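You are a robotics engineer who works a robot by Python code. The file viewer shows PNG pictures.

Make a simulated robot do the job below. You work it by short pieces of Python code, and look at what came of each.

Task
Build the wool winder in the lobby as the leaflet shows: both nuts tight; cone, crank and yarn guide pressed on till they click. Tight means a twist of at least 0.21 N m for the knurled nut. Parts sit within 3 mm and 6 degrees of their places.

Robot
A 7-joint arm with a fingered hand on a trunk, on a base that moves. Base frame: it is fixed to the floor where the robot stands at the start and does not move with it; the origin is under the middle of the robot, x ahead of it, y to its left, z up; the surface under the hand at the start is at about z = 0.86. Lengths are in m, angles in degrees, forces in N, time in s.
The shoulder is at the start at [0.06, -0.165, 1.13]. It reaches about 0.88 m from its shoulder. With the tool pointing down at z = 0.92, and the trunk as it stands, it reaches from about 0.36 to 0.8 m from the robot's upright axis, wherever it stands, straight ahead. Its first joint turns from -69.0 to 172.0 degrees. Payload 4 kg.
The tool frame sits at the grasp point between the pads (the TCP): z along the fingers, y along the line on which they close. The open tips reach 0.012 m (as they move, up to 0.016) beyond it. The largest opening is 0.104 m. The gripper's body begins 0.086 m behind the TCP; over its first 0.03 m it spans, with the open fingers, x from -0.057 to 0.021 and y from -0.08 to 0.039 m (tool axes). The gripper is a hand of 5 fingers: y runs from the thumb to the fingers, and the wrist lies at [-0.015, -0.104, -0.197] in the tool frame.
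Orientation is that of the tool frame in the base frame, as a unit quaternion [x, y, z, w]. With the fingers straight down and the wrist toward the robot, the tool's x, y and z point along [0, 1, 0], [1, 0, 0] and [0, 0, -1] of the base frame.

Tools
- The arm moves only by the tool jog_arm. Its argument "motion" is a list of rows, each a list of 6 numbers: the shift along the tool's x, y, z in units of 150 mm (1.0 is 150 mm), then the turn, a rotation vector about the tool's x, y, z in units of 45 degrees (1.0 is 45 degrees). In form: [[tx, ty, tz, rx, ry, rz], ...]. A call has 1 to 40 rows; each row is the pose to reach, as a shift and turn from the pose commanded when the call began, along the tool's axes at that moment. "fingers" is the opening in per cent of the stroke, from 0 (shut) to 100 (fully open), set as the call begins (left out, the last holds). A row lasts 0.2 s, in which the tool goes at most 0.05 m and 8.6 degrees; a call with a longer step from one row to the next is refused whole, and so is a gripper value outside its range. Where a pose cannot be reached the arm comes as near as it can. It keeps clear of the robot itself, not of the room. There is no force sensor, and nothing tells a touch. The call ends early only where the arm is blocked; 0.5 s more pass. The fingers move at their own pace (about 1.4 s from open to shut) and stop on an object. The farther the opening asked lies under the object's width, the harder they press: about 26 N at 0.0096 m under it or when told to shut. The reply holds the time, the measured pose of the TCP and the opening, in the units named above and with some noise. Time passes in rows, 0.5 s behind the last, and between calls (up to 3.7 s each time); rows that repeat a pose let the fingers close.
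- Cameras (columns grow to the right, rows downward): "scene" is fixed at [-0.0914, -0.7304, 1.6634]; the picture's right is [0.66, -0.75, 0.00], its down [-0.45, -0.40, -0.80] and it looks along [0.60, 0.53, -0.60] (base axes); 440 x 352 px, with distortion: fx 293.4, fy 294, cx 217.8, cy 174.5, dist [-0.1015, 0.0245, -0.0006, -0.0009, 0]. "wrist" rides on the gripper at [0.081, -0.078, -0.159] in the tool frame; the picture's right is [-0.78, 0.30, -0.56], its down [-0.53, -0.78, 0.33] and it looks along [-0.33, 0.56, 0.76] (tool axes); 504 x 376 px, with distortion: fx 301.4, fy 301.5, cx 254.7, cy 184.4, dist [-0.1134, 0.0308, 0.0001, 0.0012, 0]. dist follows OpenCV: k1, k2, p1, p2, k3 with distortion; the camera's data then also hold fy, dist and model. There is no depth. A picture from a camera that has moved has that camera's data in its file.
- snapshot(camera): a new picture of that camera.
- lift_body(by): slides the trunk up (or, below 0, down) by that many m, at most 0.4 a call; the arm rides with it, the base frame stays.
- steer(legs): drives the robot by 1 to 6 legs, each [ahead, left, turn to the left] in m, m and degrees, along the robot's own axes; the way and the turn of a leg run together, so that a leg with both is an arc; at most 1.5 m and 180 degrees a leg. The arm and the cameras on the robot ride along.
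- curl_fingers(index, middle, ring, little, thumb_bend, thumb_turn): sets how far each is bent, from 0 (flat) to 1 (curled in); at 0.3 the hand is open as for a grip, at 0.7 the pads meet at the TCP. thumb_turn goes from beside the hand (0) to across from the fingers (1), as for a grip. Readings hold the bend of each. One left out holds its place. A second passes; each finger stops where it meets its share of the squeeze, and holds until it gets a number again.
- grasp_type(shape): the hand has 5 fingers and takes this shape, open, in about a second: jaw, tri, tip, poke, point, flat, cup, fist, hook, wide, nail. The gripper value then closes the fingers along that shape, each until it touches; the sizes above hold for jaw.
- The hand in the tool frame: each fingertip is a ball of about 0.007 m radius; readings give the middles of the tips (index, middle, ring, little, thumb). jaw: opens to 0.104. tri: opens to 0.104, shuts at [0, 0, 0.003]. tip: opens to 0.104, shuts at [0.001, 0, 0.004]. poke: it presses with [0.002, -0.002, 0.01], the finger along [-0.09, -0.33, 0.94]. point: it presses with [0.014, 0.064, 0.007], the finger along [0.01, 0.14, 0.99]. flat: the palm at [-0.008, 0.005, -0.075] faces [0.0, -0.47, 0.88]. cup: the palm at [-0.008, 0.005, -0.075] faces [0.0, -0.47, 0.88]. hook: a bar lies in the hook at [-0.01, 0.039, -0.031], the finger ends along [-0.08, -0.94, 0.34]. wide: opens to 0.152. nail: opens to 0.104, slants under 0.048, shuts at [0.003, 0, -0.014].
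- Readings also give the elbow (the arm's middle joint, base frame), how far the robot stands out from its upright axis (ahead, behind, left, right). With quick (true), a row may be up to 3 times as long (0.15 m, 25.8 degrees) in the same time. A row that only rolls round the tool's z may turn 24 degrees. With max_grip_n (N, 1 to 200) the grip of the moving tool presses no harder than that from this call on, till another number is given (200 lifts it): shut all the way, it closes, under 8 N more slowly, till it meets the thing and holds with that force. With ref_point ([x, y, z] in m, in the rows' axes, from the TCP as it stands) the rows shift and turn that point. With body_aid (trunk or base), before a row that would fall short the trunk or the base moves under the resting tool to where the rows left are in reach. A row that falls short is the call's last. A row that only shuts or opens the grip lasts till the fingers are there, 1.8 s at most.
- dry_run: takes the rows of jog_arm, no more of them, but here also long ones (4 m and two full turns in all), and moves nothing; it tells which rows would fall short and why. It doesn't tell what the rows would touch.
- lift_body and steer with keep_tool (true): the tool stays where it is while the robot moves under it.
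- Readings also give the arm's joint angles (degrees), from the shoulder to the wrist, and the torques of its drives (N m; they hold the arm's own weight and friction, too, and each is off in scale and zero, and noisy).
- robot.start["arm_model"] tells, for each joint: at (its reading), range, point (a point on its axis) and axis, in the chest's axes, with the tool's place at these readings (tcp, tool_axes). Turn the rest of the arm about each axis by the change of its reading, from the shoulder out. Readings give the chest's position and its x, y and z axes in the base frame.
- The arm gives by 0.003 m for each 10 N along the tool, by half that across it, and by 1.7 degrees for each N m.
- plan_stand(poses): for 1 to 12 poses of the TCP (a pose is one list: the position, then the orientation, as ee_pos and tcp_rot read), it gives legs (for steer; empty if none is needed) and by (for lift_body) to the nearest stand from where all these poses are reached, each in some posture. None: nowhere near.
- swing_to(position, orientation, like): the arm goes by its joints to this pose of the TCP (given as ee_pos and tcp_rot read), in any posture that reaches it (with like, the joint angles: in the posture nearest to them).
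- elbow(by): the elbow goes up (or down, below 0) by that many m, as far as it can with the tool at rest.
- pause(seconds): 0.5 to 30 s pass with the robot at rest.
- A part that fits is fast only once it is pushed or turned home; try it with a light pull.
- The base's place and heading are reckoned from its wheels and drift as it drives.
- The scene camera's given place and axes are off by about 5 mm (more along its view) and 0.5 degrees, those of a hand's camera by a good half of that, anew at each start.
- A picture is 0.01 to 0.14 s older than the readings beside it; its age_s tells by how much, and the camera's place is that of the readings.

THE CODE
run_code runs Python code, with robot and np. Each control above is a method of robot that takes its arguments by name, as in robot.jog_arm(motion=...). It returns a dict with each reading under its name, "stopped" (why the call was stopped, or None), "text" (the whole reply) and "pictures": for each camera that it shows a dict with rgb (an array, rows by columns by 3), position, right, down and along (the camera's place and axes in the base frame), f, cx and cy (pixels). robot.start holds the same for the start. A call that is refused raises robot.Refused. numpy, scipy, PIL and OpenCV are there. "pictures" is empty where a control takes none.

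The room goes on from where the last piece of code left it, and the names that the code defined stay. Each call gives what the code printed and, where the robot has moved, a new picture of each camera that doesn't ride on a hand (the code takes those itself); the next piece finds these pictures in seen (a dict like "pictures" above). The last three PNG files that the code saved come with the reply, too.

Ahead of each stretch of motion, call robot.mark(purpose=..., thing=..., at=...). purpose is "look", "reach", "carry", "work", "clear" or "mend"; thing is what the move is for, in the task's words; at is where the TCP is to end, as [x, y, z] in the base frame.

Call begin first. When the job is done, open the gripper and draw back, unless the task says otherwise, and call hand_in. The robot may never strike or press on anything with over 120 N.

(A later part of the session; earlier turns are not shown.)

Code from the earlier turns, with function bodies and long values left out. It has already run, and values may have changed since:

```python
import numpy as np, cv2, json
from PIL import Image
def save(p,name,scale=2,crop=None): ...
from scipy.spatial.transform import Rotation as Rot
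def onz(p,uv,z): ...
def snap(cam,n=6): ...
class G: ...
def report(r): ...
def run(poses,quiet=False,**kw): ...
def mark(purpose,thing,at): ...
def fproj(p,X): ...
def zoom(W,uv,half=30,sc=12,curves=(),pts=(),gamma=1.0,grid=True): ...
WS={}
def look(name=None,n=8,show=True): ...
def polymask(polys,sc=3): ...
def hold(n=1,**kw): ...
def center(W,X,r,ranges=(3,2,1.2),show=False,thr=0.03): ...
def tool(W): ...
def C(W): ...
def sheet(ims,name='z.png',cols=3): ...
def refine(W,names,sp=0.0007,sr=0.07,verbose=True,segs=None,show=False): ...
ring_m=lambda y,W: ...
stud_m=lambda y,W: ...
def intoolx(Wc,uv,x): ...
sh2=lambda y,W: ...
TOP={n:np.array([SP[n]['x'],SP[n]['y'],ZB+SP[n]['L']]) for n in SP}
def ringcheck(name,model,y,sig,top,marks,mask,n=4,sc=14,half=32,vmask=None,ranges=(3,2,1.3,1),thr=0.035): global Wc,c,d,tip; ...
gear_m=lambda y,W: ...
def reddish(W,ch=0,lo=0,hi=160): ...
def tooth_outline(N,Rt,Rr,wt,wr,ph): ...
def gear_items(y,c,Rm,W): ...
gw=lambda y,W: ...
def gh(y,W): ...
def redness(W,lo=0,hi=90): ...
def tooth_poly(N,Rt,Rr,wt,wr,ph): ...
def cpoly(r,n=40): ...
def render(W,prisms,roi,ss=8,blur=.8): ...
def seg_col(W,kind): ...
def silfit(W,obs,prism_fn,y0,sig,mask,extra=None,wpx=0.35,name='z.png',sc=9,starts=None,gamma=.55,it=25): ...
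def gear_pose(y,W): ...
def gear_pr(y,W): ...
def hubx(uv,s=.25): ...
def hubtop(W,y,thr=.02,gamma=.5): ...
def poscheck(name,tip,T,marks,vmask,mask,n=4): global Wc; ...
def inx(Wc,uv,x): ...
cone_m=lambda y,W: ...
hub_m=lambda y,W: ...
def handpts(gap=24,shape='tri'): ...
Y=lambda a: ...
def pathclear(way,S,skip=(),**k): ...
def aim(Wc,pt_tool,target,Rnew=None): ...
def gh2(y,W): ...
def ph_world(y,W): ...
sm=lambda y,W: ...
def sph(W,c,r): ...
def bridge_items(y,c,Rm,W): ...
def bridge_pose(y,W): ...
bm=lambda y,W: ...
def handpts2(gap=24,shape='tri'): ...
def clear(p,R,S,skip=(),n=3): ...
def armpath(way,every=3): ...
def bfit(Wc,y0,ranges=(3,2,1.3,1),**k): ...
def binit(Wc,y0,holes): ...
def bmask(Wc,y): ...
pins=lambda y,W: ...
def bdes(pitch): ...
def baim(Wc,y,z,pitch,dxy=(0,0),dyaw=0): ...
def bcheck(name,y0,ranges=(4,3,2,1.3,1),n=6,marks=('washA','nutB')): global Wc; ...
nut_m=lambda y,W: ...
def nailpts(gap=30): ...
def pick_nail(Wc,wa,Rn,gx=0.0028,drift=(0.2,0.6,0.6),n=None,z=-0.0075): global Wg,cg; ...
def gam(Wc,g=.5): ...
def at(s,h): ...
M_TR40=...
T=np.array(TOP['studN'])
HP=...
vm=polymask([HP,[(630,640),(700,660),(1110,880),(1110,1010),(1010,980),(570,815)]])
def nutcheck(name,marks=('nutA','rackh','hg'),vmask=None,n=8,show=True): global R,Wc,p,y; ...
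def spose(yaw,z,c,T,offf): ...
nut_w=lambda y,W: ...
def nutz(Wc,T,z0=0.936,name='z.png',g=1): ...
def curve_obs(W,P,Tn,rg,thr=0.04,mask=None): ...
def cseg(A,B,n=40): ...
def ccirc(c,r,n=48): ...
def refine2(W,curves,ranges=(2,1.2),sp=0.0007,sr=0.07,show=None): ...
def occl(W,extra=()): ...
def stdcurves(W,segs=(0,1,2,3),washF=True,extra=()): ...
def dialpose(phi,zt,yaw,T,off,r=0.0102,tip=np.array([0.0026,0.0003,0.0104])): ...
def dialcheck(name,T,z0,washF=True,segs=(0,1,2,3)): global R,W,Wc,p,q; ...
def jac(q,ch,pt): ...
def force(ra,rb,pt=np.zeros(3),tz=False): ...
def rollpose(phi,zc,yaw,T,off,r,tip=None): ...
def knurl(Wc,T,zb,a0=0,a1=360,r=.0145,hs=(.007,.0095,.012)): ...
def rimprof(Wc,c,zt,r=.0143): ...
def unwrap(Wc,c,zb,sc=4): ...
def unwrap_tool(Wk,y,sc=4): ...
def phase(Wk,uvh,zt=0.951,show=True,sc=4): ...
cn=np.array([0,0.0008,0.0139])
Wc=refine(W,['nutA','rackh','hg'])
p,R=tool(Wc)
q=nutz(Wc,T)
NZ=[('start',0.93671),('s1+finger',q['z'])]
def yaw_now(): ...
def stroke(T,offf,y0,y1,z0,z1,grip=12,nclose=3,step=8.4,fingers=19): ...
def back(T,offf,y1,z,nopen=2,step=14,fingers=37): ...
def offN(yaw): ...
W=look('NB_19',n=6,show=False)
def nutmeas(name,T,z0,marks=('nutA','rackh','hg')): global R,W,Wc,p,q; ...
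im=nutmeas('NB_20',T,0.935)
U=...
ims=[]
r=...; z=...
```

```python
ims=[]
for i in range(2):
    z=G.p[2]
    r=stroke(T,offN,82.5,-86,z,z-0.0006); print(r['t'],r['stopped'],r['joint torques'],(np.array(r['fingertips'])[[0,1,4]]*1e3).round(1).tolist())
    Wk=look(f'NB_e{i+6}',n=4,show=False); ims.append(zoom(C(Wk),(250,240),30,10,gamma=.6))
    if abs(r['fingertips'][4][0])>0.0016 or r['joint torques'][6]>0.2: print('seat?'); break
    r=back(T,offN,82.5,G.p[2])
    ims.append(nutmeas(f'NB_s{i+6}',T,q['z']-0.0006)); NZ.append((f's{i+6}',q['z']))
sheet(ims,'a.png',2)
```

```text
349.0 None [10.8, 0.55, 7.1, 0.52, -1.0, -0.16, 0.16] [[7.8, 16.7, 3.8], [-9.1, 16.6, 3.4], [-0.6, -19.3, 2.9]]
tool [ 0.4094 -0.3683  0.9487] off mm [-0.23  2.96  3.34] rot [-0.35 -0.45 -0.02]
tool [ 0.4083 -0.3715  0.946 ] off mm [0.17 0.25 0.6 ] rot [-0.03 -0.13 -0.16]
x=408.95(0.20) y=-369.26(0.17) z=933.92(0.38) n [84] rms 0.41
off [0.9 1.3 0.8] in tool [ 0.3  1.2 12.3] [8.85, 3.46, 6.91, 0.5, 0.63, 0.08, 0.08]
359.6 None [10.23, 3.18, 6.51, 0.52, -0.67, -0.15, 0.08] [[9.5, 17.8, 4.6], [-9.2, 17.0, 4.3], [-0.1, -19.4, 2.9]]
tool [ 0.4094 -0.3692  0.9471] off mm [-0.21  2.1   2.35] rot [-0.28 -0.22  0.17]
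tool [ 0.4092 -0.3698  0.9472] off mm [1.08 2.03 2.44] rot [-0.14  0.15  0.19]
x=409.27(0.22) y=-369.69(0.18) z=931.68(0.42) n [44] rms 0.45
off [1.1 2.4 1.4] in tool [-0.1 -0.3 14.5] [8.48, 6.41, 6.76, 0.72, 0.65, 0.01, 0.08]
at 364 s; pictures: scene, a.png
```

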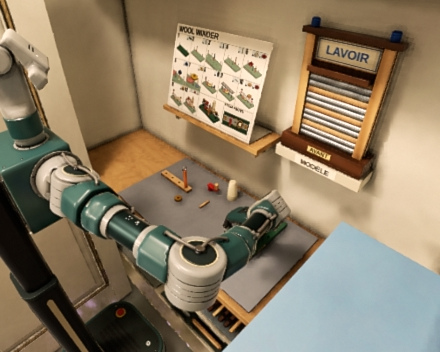

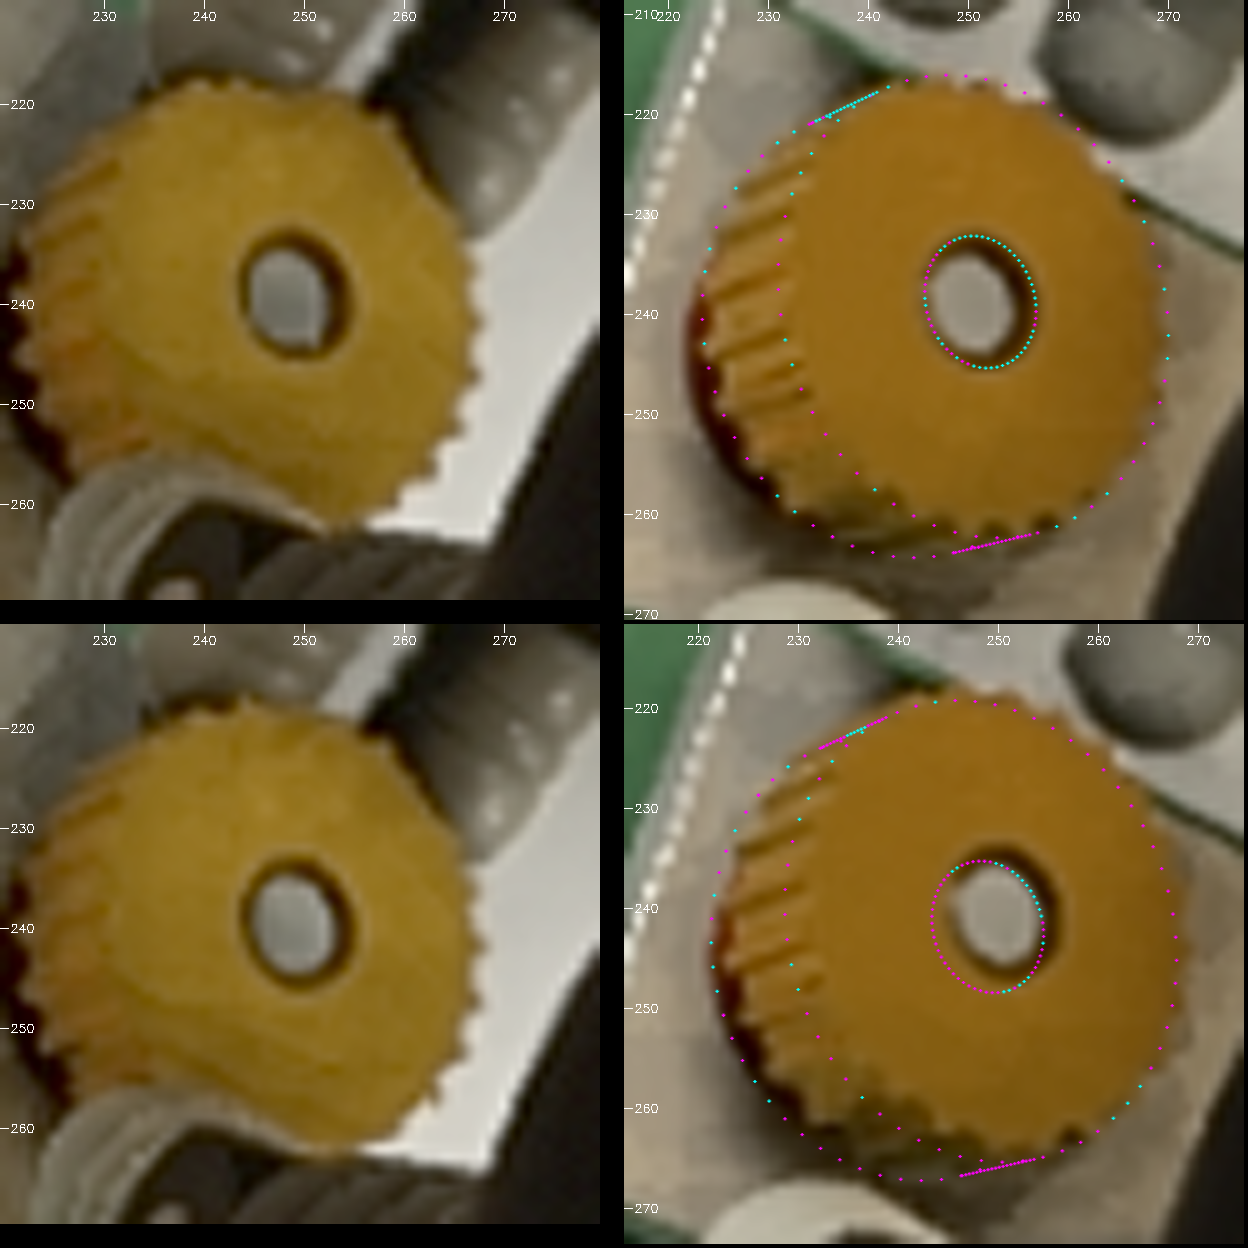

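```python
for k in ['NB_18','NB_20','NB_s3','NB_s4','NB_s5','NB_s6','NB_s7']:
    r=WS[k]['r']; print(k,r['t'],r['joint angles'],r['joint torques'],r['elbow'],r['chest position'],r['robot x, y, heading'])
S_=snap('scene',6); save(S_,'a.png',3)
```

```text
NB_18 301.4 [82.1, 86.7, -97.3, 96.0, 126.3, -67.6, -85.5] [8.76, 2.54, 7.15, 0.72, 0.61, 0.0, 0.07] [0.0993, -0.5034, 1.2316] [0.0021, -0.0057, 1.241] [-0.0014, 0.0002, 0.3]
NB_20 311.7 [82.1, 86.7, -97.0, 95.8, 126.4, -68.1, -85.8] [8.17, 1.55, 6.76, 0.51, 0.59, 0.16, 0.07] [0.0976, -0.5043, 1.2308] [0.0016, -0.0044, 1.2383] [-0.0014, 0.0002, 0.3]
NB_s3 322.3 [82.2, 86.6, -97.4, 95.6, 126.4, -67.8, -85.9] [8.3, 1.55, 6.84, 0.4, 0.59, 0.13, 0.07] [0.0975, -0.5038, 1.2318] [0.0023, -0.006, 1.2404] [-0.0014, 0.0002, 0.3]
NB_s4 332.7 [81.3, 86.7, -96.4, 95.8, 126.3, -67.8, -85.7] [8.1, 2.29, 6.84, 0.41, 0.61, 0.07, 0.09] [0.1007, -0.5021, 1.2317] [0.0021, -0.0063, 1.2388] [-0.0014, 0.0002, 0.3]
NB_s5 343.1 [78.4, 86.4, -93.9, 95.5, 126.3, -67.6, -86.4] [7.99, 2.8, 6.89, 0.13, 0.74, -0.02, 0.09] [0.1001, -0.5017, 1.232] [0.002, -0.0065, 1.2415] [-0.0014, 0.0002, 0.3]
NB_s6 353.5 [76.4, 86.5, -92.0, 95.4, 126.1, -67.6, -86.1] [8.85, 3.46, 6.91, 0.5, 0.63, 0.08, 0.08] [0.1007, -0.5021, 1.232] [0.0017, -0.0048, 1.2427] [-0.0014, 0.0002, 0.3]
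NB_s7 364.2 [68.0, 86.1, -83.4, 95.2, 125.3, -68.0, -85.8] [8.48, 6.41, 6.76, 0.72, 0.65, 0.01, 0.08] [0.0992, -0.5053, 1.2293] [0.0024, -0.0045, 1.2442] [-0.0014, 0.0002, 0.3]
at 364 s; pictures: a.png
```

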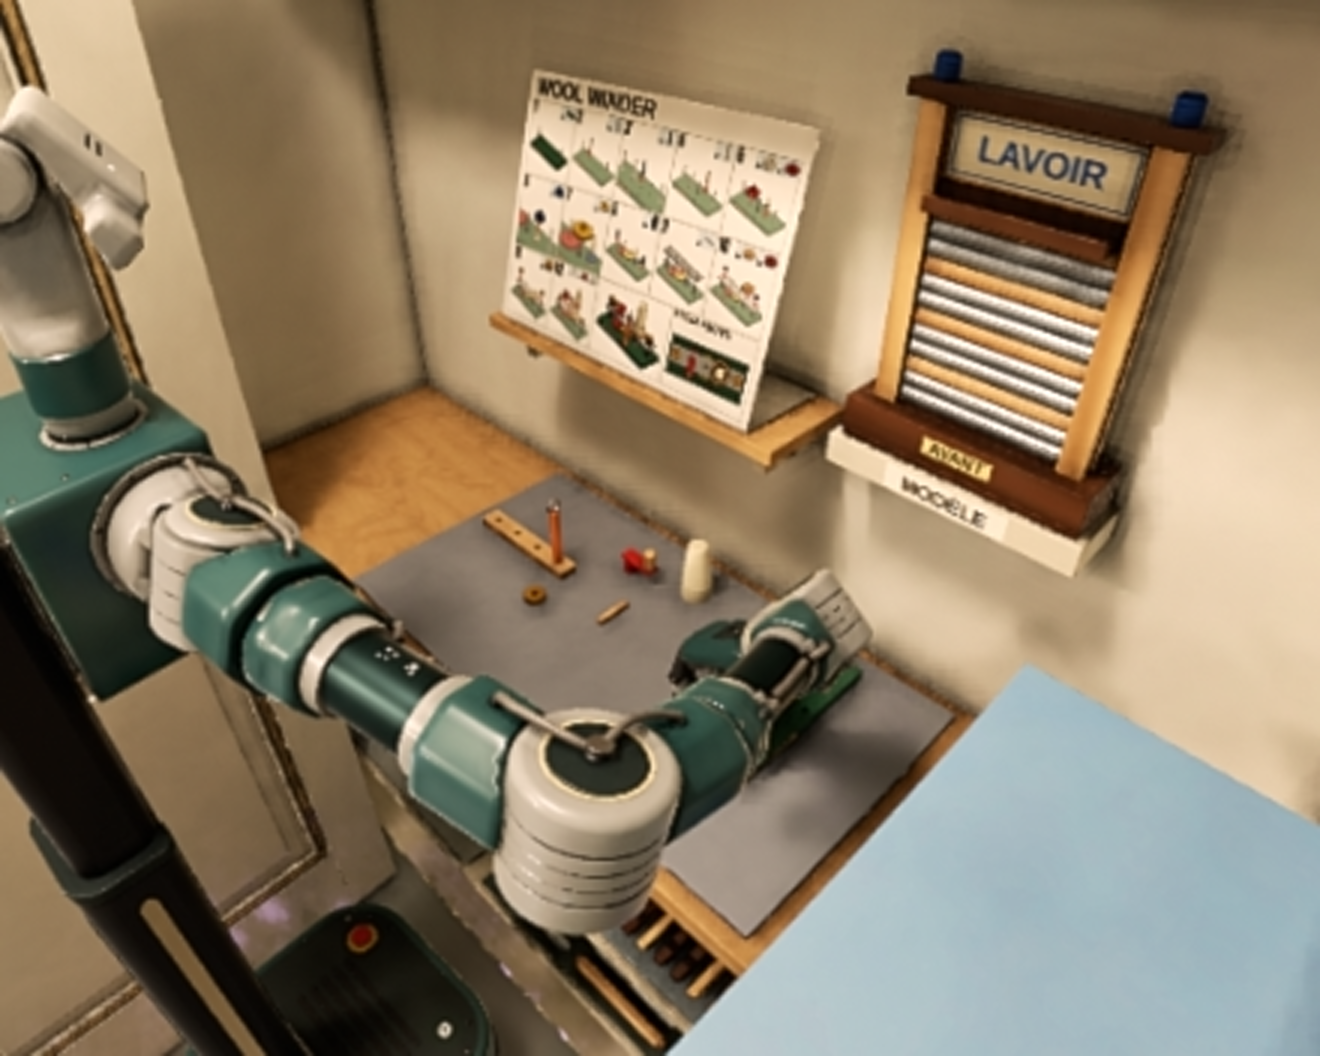

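```python
z=G.p[2]-0.0004
r=stroke(T,offN,82.5,-86,z,z-0.0005,grip=14); print(r['t'],r['stopped'],r['joint angles'],r['joint torques'],(np.array(r['fingertips'])[[0,1,4]]*1e3).round(1).tolist(),r['finger_gap'])
Wk=look('NB_e8',n=6,show=False); sheet([zoom(C(WS['NB_e7']),(250,240),40,9,gamma=.6),zoom(C(Wk),(250,240),40,9,gamma=.6)],'a.png')
```

```text
370.1 None [65.5, 74.3, -82.0, 122.2, 49.0, -106.7, 132.9] [10.82, 4.61, 6.6, 0.58, -0.81, -0.33, 0.13] [[9.3, 15.9, 3.1], [-9.1, 16.3, 3.6], [-0.3, -19.5, 2.5]] 0.023
tool [ 0.4084 -0.37    0.9453] off mm [-1.24  1.32  1.39] rot [-0.41 -0.02  0.11]
at 370 s; pictures: scene, a.png
```

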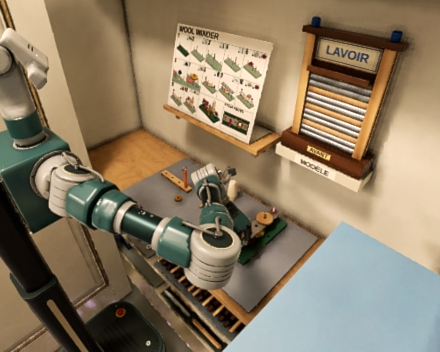

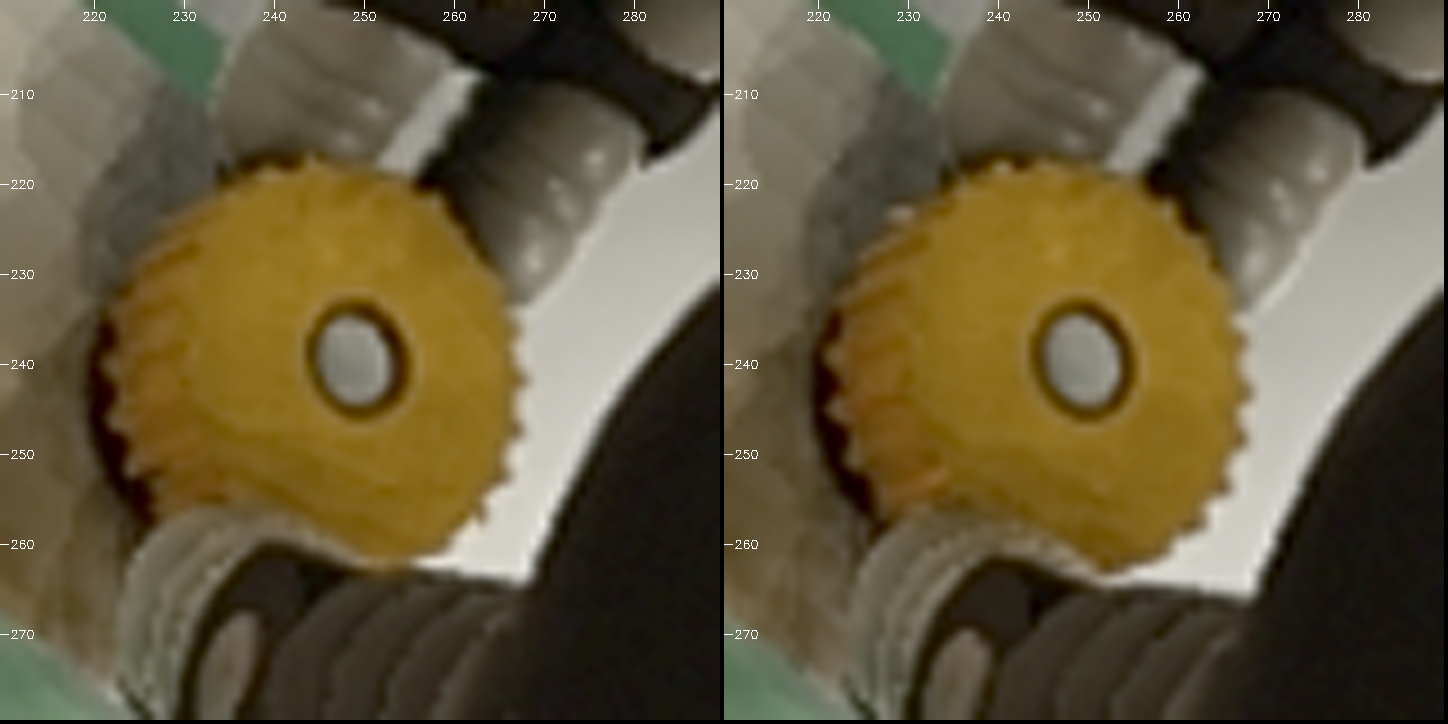

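```python
r=back(T,offN,82.5,G.p[2]); rb=r; print(r['t'],r['joint torques'])
W=look('NB_s8',n=6,show=False); ims=[zoom(C(W),(250,240),36,8,gamma=.6)]
z=G.p[2]
r=stroke(T,offN,82.5,45,z,z,grip=14); print(r['t'],r['stopped'],r['joint angles'],r['joint torques'],(np.array(r['fingertips'])[[0,1,4]]*1e3).round(1).tolist(),r['finger_gap'])
Wk=look('NB_e9a',n=6,show=False); ims.append(zoom(C(Wk),(250,240),36,8,gamma=.6)); sheet(ims,'z.png')
def ph(k):
    Wk=C(WS[k]); p_,R_=tool(Wk); uv=fproj(Wk,p_+R_@np.array([0,.0008,-.001]))[0]
    im=phase(WS[k],uv,.946).copy(); cv2.putText(im,k,(1360,60),0,.5,(0,255,255),1)
    for d in range(0,360,15): cv2.line(im,(d*4,12),(d*4,18),(255,255,255),1)
    return im
sheet([ph(k) for k in ('NB_s6','NB_e7','NB_s7','NB_e8','NB_s8','NB_e9a')],'a.png',1)
```

```text
374.6 [7.96, 7.58, 6.57, 0.74, 0.64, 0.13, 0.09]
tool [ 0.4075 -0.3706  0.9453] off mm [-0.62  1.15  1.43] rot [-0.25  0.08  0.21]
377.7 None [55.8, 96.2, -76.4, 109.4, 114.5, -40.2, -47.6] [6.31, 10.15, 7.48, -0.41, -0.07, 0.98, -0.04] [[8.7, 15.9, 4.5], [-8.9, 16.6, 3.8], [0.9, -19.7, 2.8]] 0.0203
tool [ 0.4078 -0.3696  0.9457] off mm [-0.68  2.18  1.78] rot [-0.19 -0.04 -0.01]
at 378 s; pictures: scene, z.png, a.png
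```

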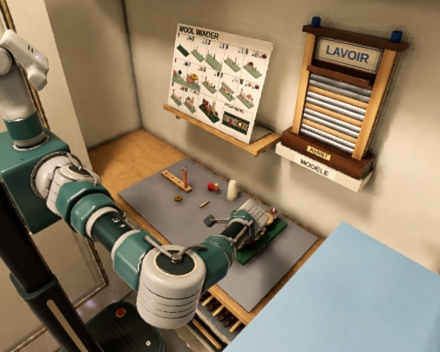

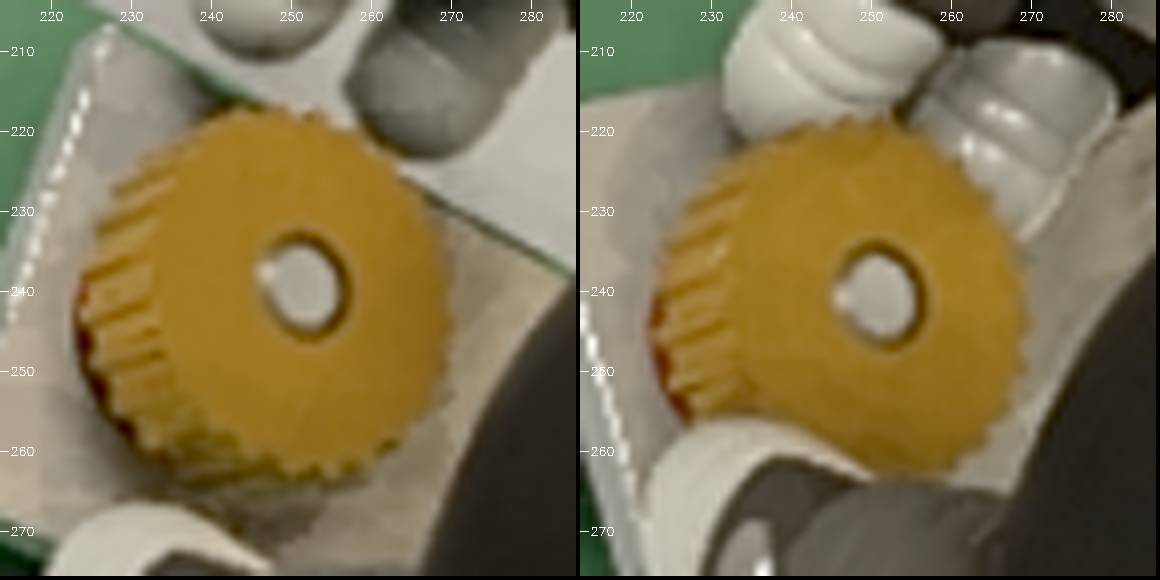

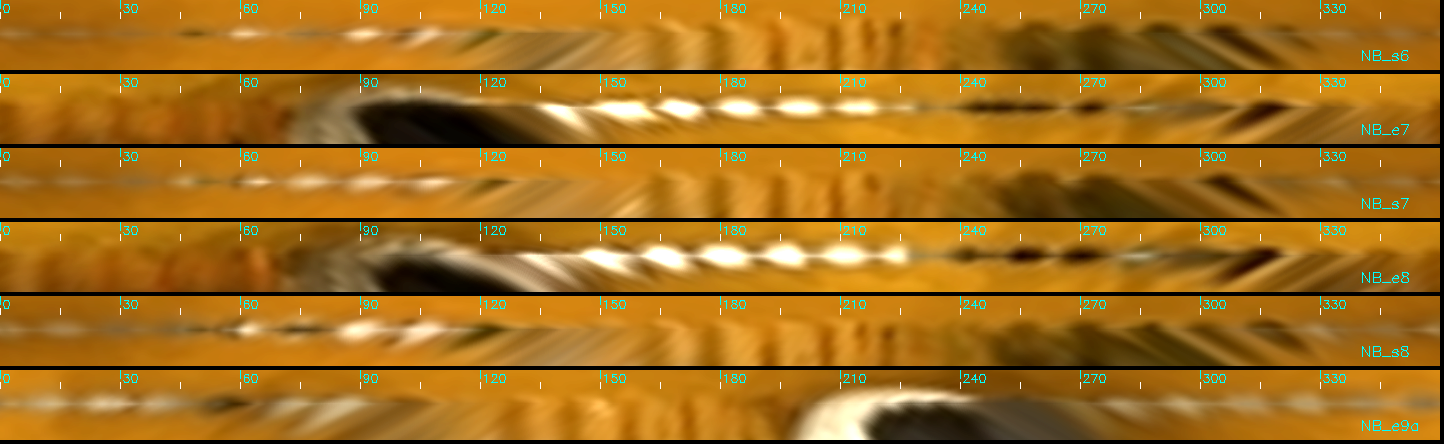

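```python
def toothphase(W,zt=0.946,lo=95,hi=215):
    Wk=C(W); p_,R_=tool(Wk); uv=fproj(Wk,p_+R_@np.array([0,.0008,-.001]))[0]
    u,y=center(dict(Wk,mask=None),onz(Wk,uv,zt),.0042); c=onz(Wk,u,zt)
    at=np.radians(np.arange(lo,hi,.5)); v=np.c_[np.cos(at),np.sin(at),0*at]@R_.T; aw=np.arctan2(v[:,1],v[:,0])
    g=Wk['rgb'].astype(np.float32); s=(g[...,0]-g[...,2])/(g.sum(2)+30); best=0
    for r in (.0136,.014,.0144,.0148):
        uv=fproj(Wk,np.c_[c[0]+r*np.cos(aw),c[1]+r*np.sin(aw),0*aw+zt]).astype(np.float32)
        x=cv2.remap(s,uv[None,:,0],uv[None,:,1],cv2.INTER_CUBIC)[0]; x=x-np.convolve(np.pad(x,15,mode='edge'),np.ones(31)/31,'valid')
        best=best+(x*np.hanning(len(x))*np.exp(24j*aw)).sum()
    return (np.degrees(np.angle(best))/24+7.5)%15,abs(best)
for k in ('NB_s6','NB_e7','NB_s7','NB_e8','NB_s8','NB_e9a'): print(k,np.round(toothphase(WS[k]),2))
def turn(T,offf,y1,z,name,step=8.4,**kw):
    y0=yaw_now(); n=int(np.ceil(abs(y1-y0)/step+0.3)); z0=G.p[2]
    r=run([spose(y0+(y1-y0)*s,z0+(z-z0)*s,cn,T,offf) for s in np.arange(1,n+1)/n],quiet=True,**kw)
    W=look(name,n=5,show=False); ph_=toothphase(W)
    print(name,'yaw',y1,'phase',np.round(ph_,2),r['joint torques'][3:],(np.array(r['fingertips'])[[0,1,4]]*1e3).round(1).tolist(),r['finger_gap'])
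    return zoom(C(W),(250,240),36,8,gamma=.6),ph_[0]
ims=[]; last=toothphase(WS['NB_e9a'])[0]
for i,yy in enumerate((7.5,-30,-67.5)):
    im,ph_=turn(T,offN,yy,G.p[2]-0.0001,f'NB_e9{"bcd"[i]}'); ims.append(im)
    d=(ph_-last+7.5)%15; d=min(d,15-d); last=ph_; print('  lag mod 15',round(d,1))
    if d>2.5: break
sheet(ims,'a.png')
```

```text
NB_s6 [3.14 5.98]
NB_e7 [ 4.28 11.31]
NB_s7 [3.31 8.61]
NB_e8 [ 0.27 13.33]
NB_s8 [0.36 8.61]
NB_e9a [11.1   9.27]
tool [ 0.4085 -0.3699  0.9452] off mm [-0.64  1.59  1.45] rot [ 0.1  -0.04 -0.18]
NB_e9b yaw 7.5 phase [8.8  5.06] [0.18, -0.45, 0.15, 0.0] [[10.0, 15.6, 4.8], [-8.4, 18.0, 4.1], [0.4, -21.2, 3.1]] 0.02
  lag mod 15 5.2
at 379 s; pictures: scene, a.png
```

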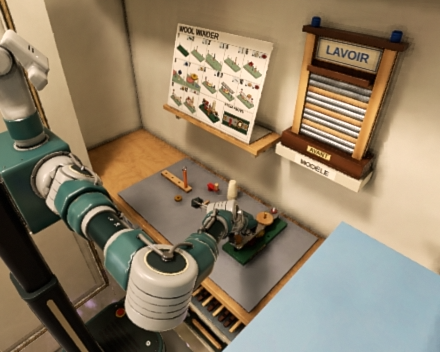

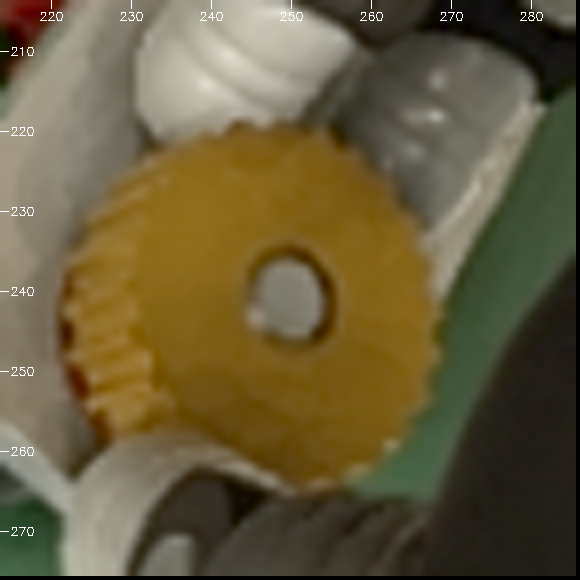

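```python
ims=[]
for i,yy in enumerate((-37.5,-86)):
    im,ph_=turn(T,offN,yy,G.p[2]-0.0001,f'NB_e9{"cd"[i]}'); ims.append(im)
    ft=np.array(G.last['fingertips'])*1e3; df=(ft[0,0]+ft[1,0])/2-ft[4,0]; print('  strain',round(df,1))
    if df>2.5: break
sheet(ims,'a.png')
```

```text
tool [ 0.4095 -0.3692  0.945 ] off mm [-0.08  1.95  1.26] rot [-0.26 -0.27  0.05]
NB_e9c yaw -37.5 phase [ 7.99 11.85] [1.85, -0.73, -0.15, 0.02] [[9.4, 14.6, 4.3], [-9.3, 17.4, 4.4], [-0.4, -20.2, 3.3]] 0.0216
  strain 0.5
tool [ 0.4092 -0.37    0.9445] off mm [-0.43  1.34  0.85] rot [-0.16  0.08  0.1 ]
NB_e9d yaw -86 phase [ 0.15 12.1 ] [1.99, 0.28, -0.81, -0.11] [[8.3, 16.2, 5.5], [-9.3, 17.4, 4.4], [-0.7, -20.6, 3.3]] 0.0199
  strain 0.2
at 383 s; pictures: scene, a.png
```

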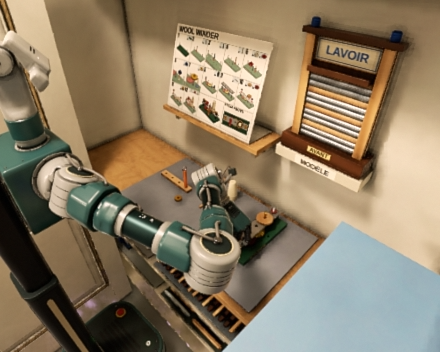

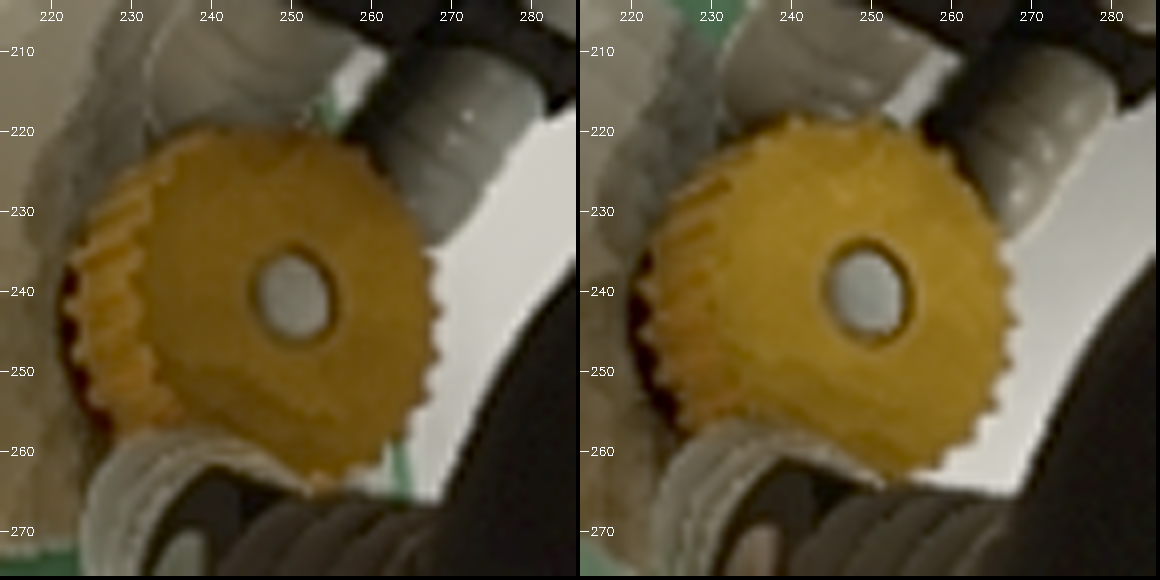

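```python
def strain():
    ft=np.array(G.last['fingertips'])*1e3; return (ft[0,0]+ft[1,0])/2-ft[4,0]
r=back(T,offN,82.5,G.p[2]); print(r['t'],r['joint torques'],r['joint angles'])
W=look('NB_s9',n=6,show=False); ims=[zoom(C(W),(250,240),36,8,gamma=.6)]; print('phase',toothphase(W))
z=G.p[2]
r=stroke(T,offN,82.5,0,z,z-0.0002,grip=14,fingers=15); W=look('NB_e10a',n=6,show=False); ims.append(zoom(C(W),(250,240),36,8,gamma=.6))
print(r['t'],r['joint torques'],(np.array(r['fingertips'])[[0,1,4]]*1e3).round(1).tolist(),r['finger_gap'],'phase',toothphase(W),'strain',strain())
if strain()<2.2:
    im,ph_=turn(T,offN,-86,G.p[2]-0.0002,'NB_e10b'); ims.append(im); print('strain',strain())
sheet(ims,'a.png')
```

```text
387.4 [8.68, 8.72, 7.09, 0.47, 0.66, 0.01, 0.04] [53.9, 86.0, -67.9, 95.4, 124.2, -69.2, -85.0]
tool [ 0.4087 -0.3699  0.9449] off mm [0.57 1.93 1.31] rot [-0.07  0.03  0.32]
phase (np.float64(0.9353236255905983), np.float64(8.471953186164333))
tool [ 0.41   -0.3751  0.9452] off mm [ 0.75 -3.74  1.81] rot [-0.64 -0.37  0.11]
391.4 [5.83, 5.5, 6.63, 4.76, 0.58, 1.78, 0.47] [[9.0, 17.1, 3.8], [-10.0, 13.2, 2.0], [-4.1, -16.5, 1.5]] 0.0202 phase (np.float64(4.175430329347391), np.float64(0.12598085191222846)) strain 3.6000000000000005
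at 391 s; pictures: scene, a.png
```

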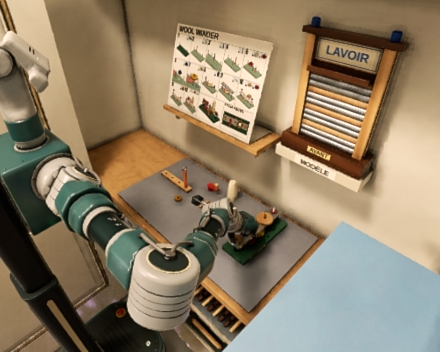

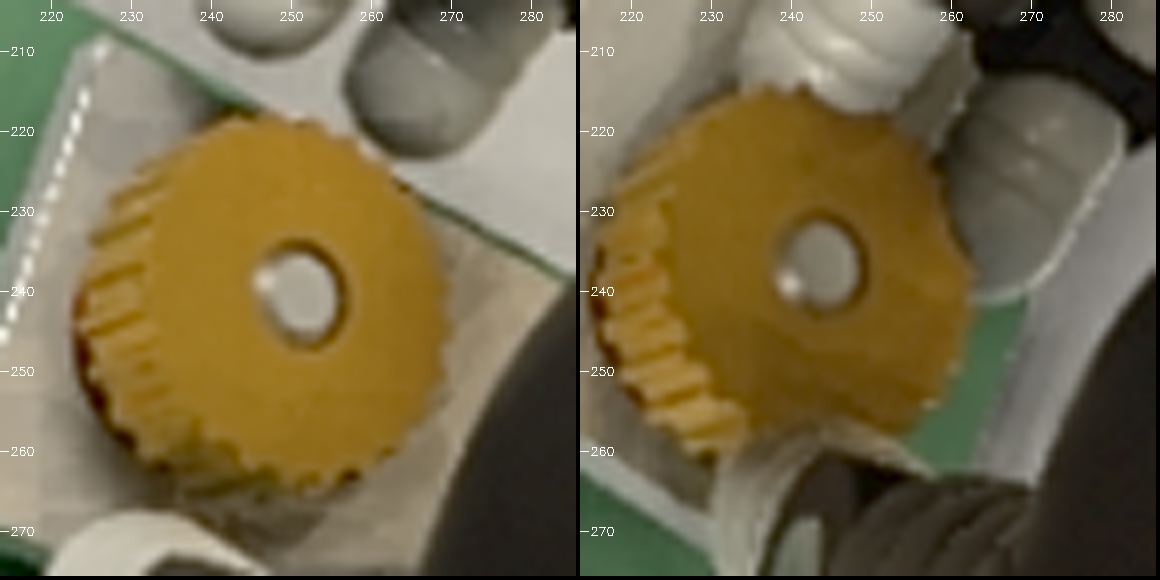

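```python
def wrench(ra,rb,pt,full=False):
    J=jac(ra['joint angles'],np.array(ra['chest position']),pt); dt=np.array(ra['joint torques'])-np.array(rb['joint torques']); w=1/np.array([.8,1.0,.6,.45,.15,.15,.05])
    A=-J.T; pr=np.diag([1/30,1/30,1/30,1/.05,1/.05,1/1.])
    M=np.vstack([A*w[:,None],pr]); F=np.linalg.lstsq(M,np.r_[dt*w,np.zeros(6)],rcond=None)[0]; sd=np.sqrt(np.diag(np.linalg.inv(M.T@M)))
    print('F',F[:3].round(1),'M',F[3:].round(3),'sd Mz',sd[5].round(3),'res',(dt-A@F).round(2)); return F
Wk=C(W); p,R=tool(Wk); X=onz(Wk,(243.8,236.8),0.946); print(X, R.T@(X-p)*1e3)
pt=R.T@(X-[0,0,.004]-p)
ra=W['r']; print(ra['joint angles'],WS['NB_e9b']['r']['joint angles'],WS['NB_e9b']['r']['joint torques'])
wrench(ra,WS['NB_e9b']['r'],pt); wrench(ra,WS['NB_8']['r'],pt)
MH=polymask([HP]); Wc=refine2(W,stdcurves(W,segs=(1,2,3),extra=[(TOP['studN'],.016,.93,.952)]),show='a.png')
```

```text
[ 0.4107 -0.3705  0.946 ] [ 4.6193  0.6334 -0.8285]
[44.8, 100.2, -69.1, 125.1, 52.5, -36.4, 47.0] [51.3, 100.0, -75.1, 122.8, 62.2, -32.8, 31.6] [5.65, 9.99, 6.38, 0.18, -0.45, 0.15, 0.0]
F [-0.9 -9.7  0.1] M [0.004 0.002 0.119] sd Mz 0.069 res [-0.08 -0.03 -0.08  0.23 -0.1  -0.02  0.01]
F [ 6.2 -7.4 -9. ] M [-0.011  0.011  0.234] sd Mz 0.069 res [ 0.38  2.93 -1.51 -0.06 -0.05  0.23  0.01]
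refine d [-0.8   0.25 -0.29  0.01  0.05  0.02] sd [0.19 0.31 0.3 ] {'p1': (9, 0.03, 0.07), 'p3': (11, -0.23, 0.35), 's0': (6, 0.0, 0.07), 's1': (18, -0.08, 0.13), 's2': (6, 0.12, 0.06), 's3': (17, -0.0, 0.11), 'disc': (32, 0.01, 0.24), 'washF': (27, -0.09, 0.36)}
at 391 s; pictures: a.png
```

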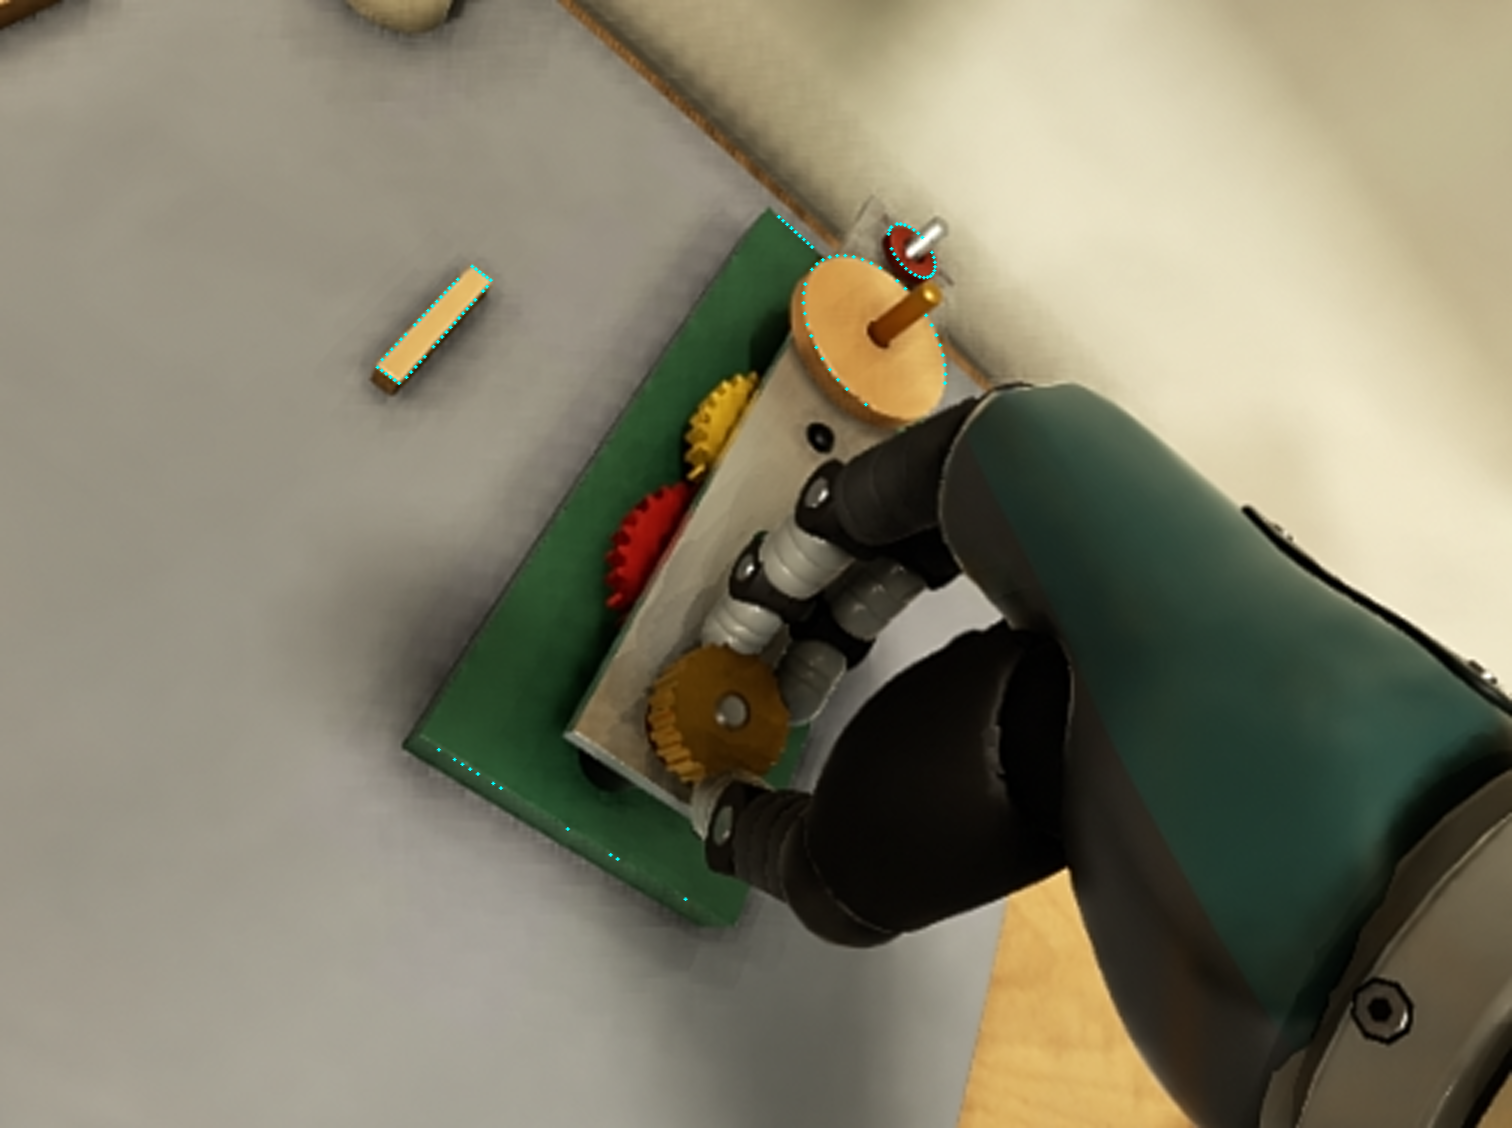

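```python
hold(3,fingers=35); rb=G.last
W=look('NB_t0',n=6,show=False); ims=[zoom(C(W),(250,240),36,8,gamma=.6)]; print('phase',toothphase(W),rb['joint torques'])
wrench(ra,rb,pt)
Wk=C(W); p,R=tool(Wk); u_,y_=center(dict(Wk,mask=None),onz(Wk,fproj(Wk,p+R@np.array([0,.0008,-.001]))[0],.946),.0042); X=onz(Wk,u_,0.946); print('nut top in tool',R.T@(X-p)*1e3)
sheet(ims,'a.png')
```

```text
t 393.4 stop None pos [ 0.4093 -0.3704  0.9452] err mm [0.  1.  1.8] rot [-0.  -0.1  0.1] gap 0.0355 q [44.9, 100.0, -69.0, 125.2, 53.0, -36.5, 46.9]
tool [ 0.4103 -0.3686  0.9458] off mm [0.96 2.82 2.42] rot [-0.14 -0.02  0.24]
phase (np.float64(4.750024900482906), np.float64(3.588365382667482)) [5.25, 10.22, 6.17, 1.01, -0.29, 0.55, 0.04]
F [-0.8 -7.9  0. ] M [ 0.007 -0.002  0.158] sd Mz 0.069 res [ 0.35 -1.1   0.17  0.24 -0.07 -0.1   0.  ]
nut top in tool [-0.3325  1.0412 -0.1834]
at 393 s; pictures: scene, a.png
```

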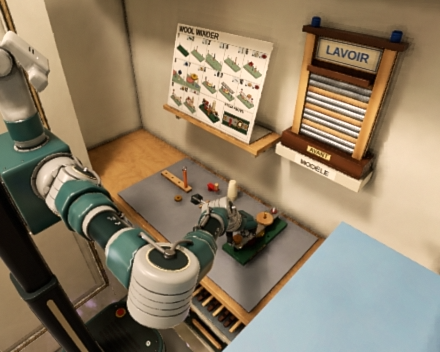

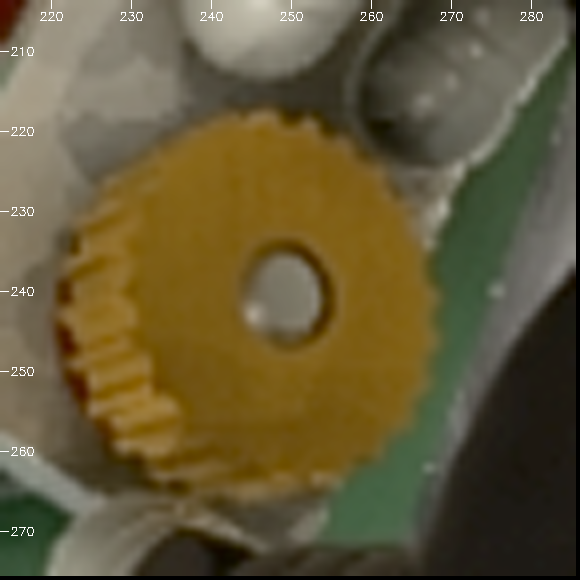

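```python
z=G.p[2]-0.0013
run([spose(0,z,cn,T,offN)]*4,fingers=0,max_grip_n=26); rg=G.last
print(rg['joint torques'],(np.array(rg['fingertips'])[[0,1,4]]*1e3).round(1).tolist(),rg['finger_gap'])
def nutpt(W,T):
    Wk=C(W); p,R=tool(Wk); uv=fproj(Wk,np.r_[T[:2],.946])[0]
    u_,y_=center(dict(Wk,mask=None),onz(Wk,uv,.946),.0042); X=onz(Wk,u_,0.946); return R.T@(X-[0,0,.005]-p),u_
def twist(y1,name,rb,T,offf):
    y0=yaw_now(); n=int(np.ceil(abs(y1-y0)/5))
    r=run([spose(y0+(y1-y0)*s,G.p[2],cn,T,offf) for s in np.arange(1,n+1)/n],quiet=True)
    W=look(name,n=5,show=False); pt,u_=nutpt(W,T)
    print('yaw',y1,'nut in tool',(pt*1e3).round(1),r['joint torques'],(np.array(r['fingertips'])[[0,1,4]]*1e3).round(1).tolist(),r['finger_gap'],'strain',round(strain(),1))
    F=wrench(r,rb,pt); Wk=C(W); im=unwrap(Wk,onz(Wk,u_,.946),.931).astype(float); im=np.clip(im/np.percentile(im,90)*200,0,255).astype(np.uint8)[:70].copy()
    for d in range(0,360,15): cv2.line(im,(d*4,12),(d*4,18),(255,255,255),1)
    return F,zoom(Wk,(250,240),36,8,gamma=.6),im
W=look('NB_t1',n=5,show=False); ims=[zoom(C(W),(250,240),36,8,gamma=.6)]; U=[ph('NB_t0'),ph('NB_t1')]
wrench(rg,rb,np.array([0,.001,.004]))
F,im,u=twist(-12,'NB_t2',rb,T,offN); ims.append(im); U.append(u)
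sheet(ims,'z.png'); sheet(U,'a.png',1)
```

```text
t 394.6 stop None pos [ 0.4092 -0.3713  0.9443] err mm [-0.1  0.1  2.2] rot [-0.  -0.1  0.2] gap 0.0222 q [44.8, 99.9, -69.3, 125.1, 52.5, -36.3, 47.2]
[4.42, 10.94, 5.51, 1.26, -0.28, 0.4, 0.05] [[8.9, 14.9, 4.2], [-9.3, 16.3, 4.2], [-0.3, -20.0, 2.0]] 0.0222
tool [ 0.4092 -0.369   0.9431] off mm [-0.12  2.35  0.96] rot [-0.16 -0.1   0.31]
F [1.  0.  0.4] M [0.001 0.004 0.026] sd Mz 0.069 res [-0.38  0.6  -0.18  0.17 -0.09  0.03  0.01]
tool [ 0.4088 -0.3698  0.9443] off mm [-0.68  1.52  2.15] rot [0.12 0.13 0.41]
yaw -12 nut in tool [-1.4  0.6  3.2] [5.33, 11.6, 5.77, 0.48, -0.55, -0.18, 0.1] [[10.1, 12.3, 5.0], [-7.6, 15.7, 4.1], [-3.8, -20.0, 2.3]] 0.0172 strain 5.0
F [ 2.   2.3 -1.7] M [0.008 0.004 0.194] sd Mz 0.067 res [ 0.08 -0.37 -0.37  0.4  -0.15 -0.05  0.01]
at 396 s; pictures: scene, z.png, a.png
```

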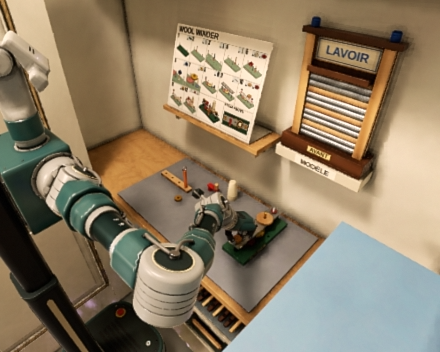

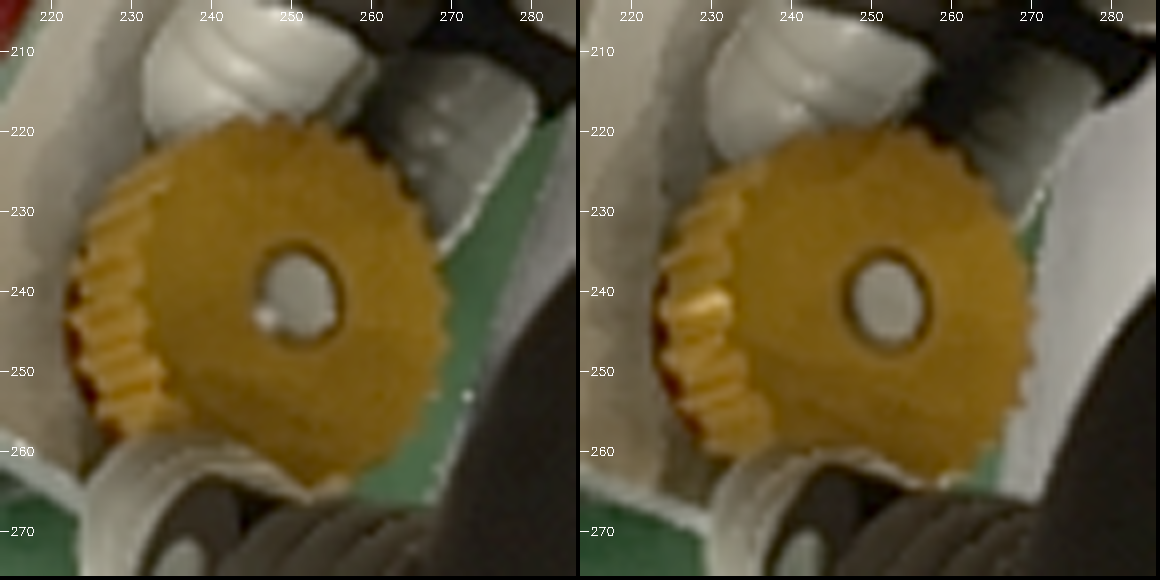

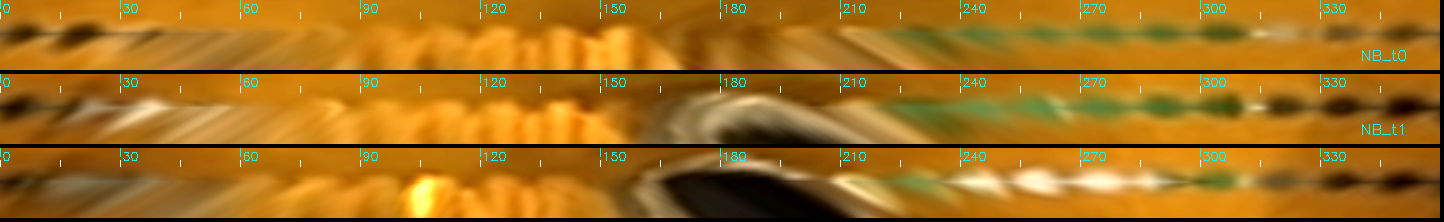

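```python
F,im,u=twist(-24,'NB_t3',rb,T,offN); ims.append(im); U.append(u)
sheet(ims,'z.png'); sheet(U,'a.png',1)
```

```text
tool [ 0.4098 -0.3683  0.9434] off mm [0.13 2.91 1.32] rot [ 0.06 -0.07  0.74]
yaw -24 nut in tool [-2.2  0.3  2.4] [5.52, 12.13, 5.45, 0.15, -0.7, -1.13, 0.05] [[9.0, 12.1, 4.3], [-6.7, 17.8, 3.3], [0.7, -19.1, 2.0]] 0.0165 strain 0.4
F [ 5.1  4.7 -4.3] M [0.016 0.006 0.294] sd Mz 0.067 res [ 0.28 -1.84 -0.68  0.66 -0.23 -0.15  0.01]
at 397 s; pictures: scene, z.png, a.png
```

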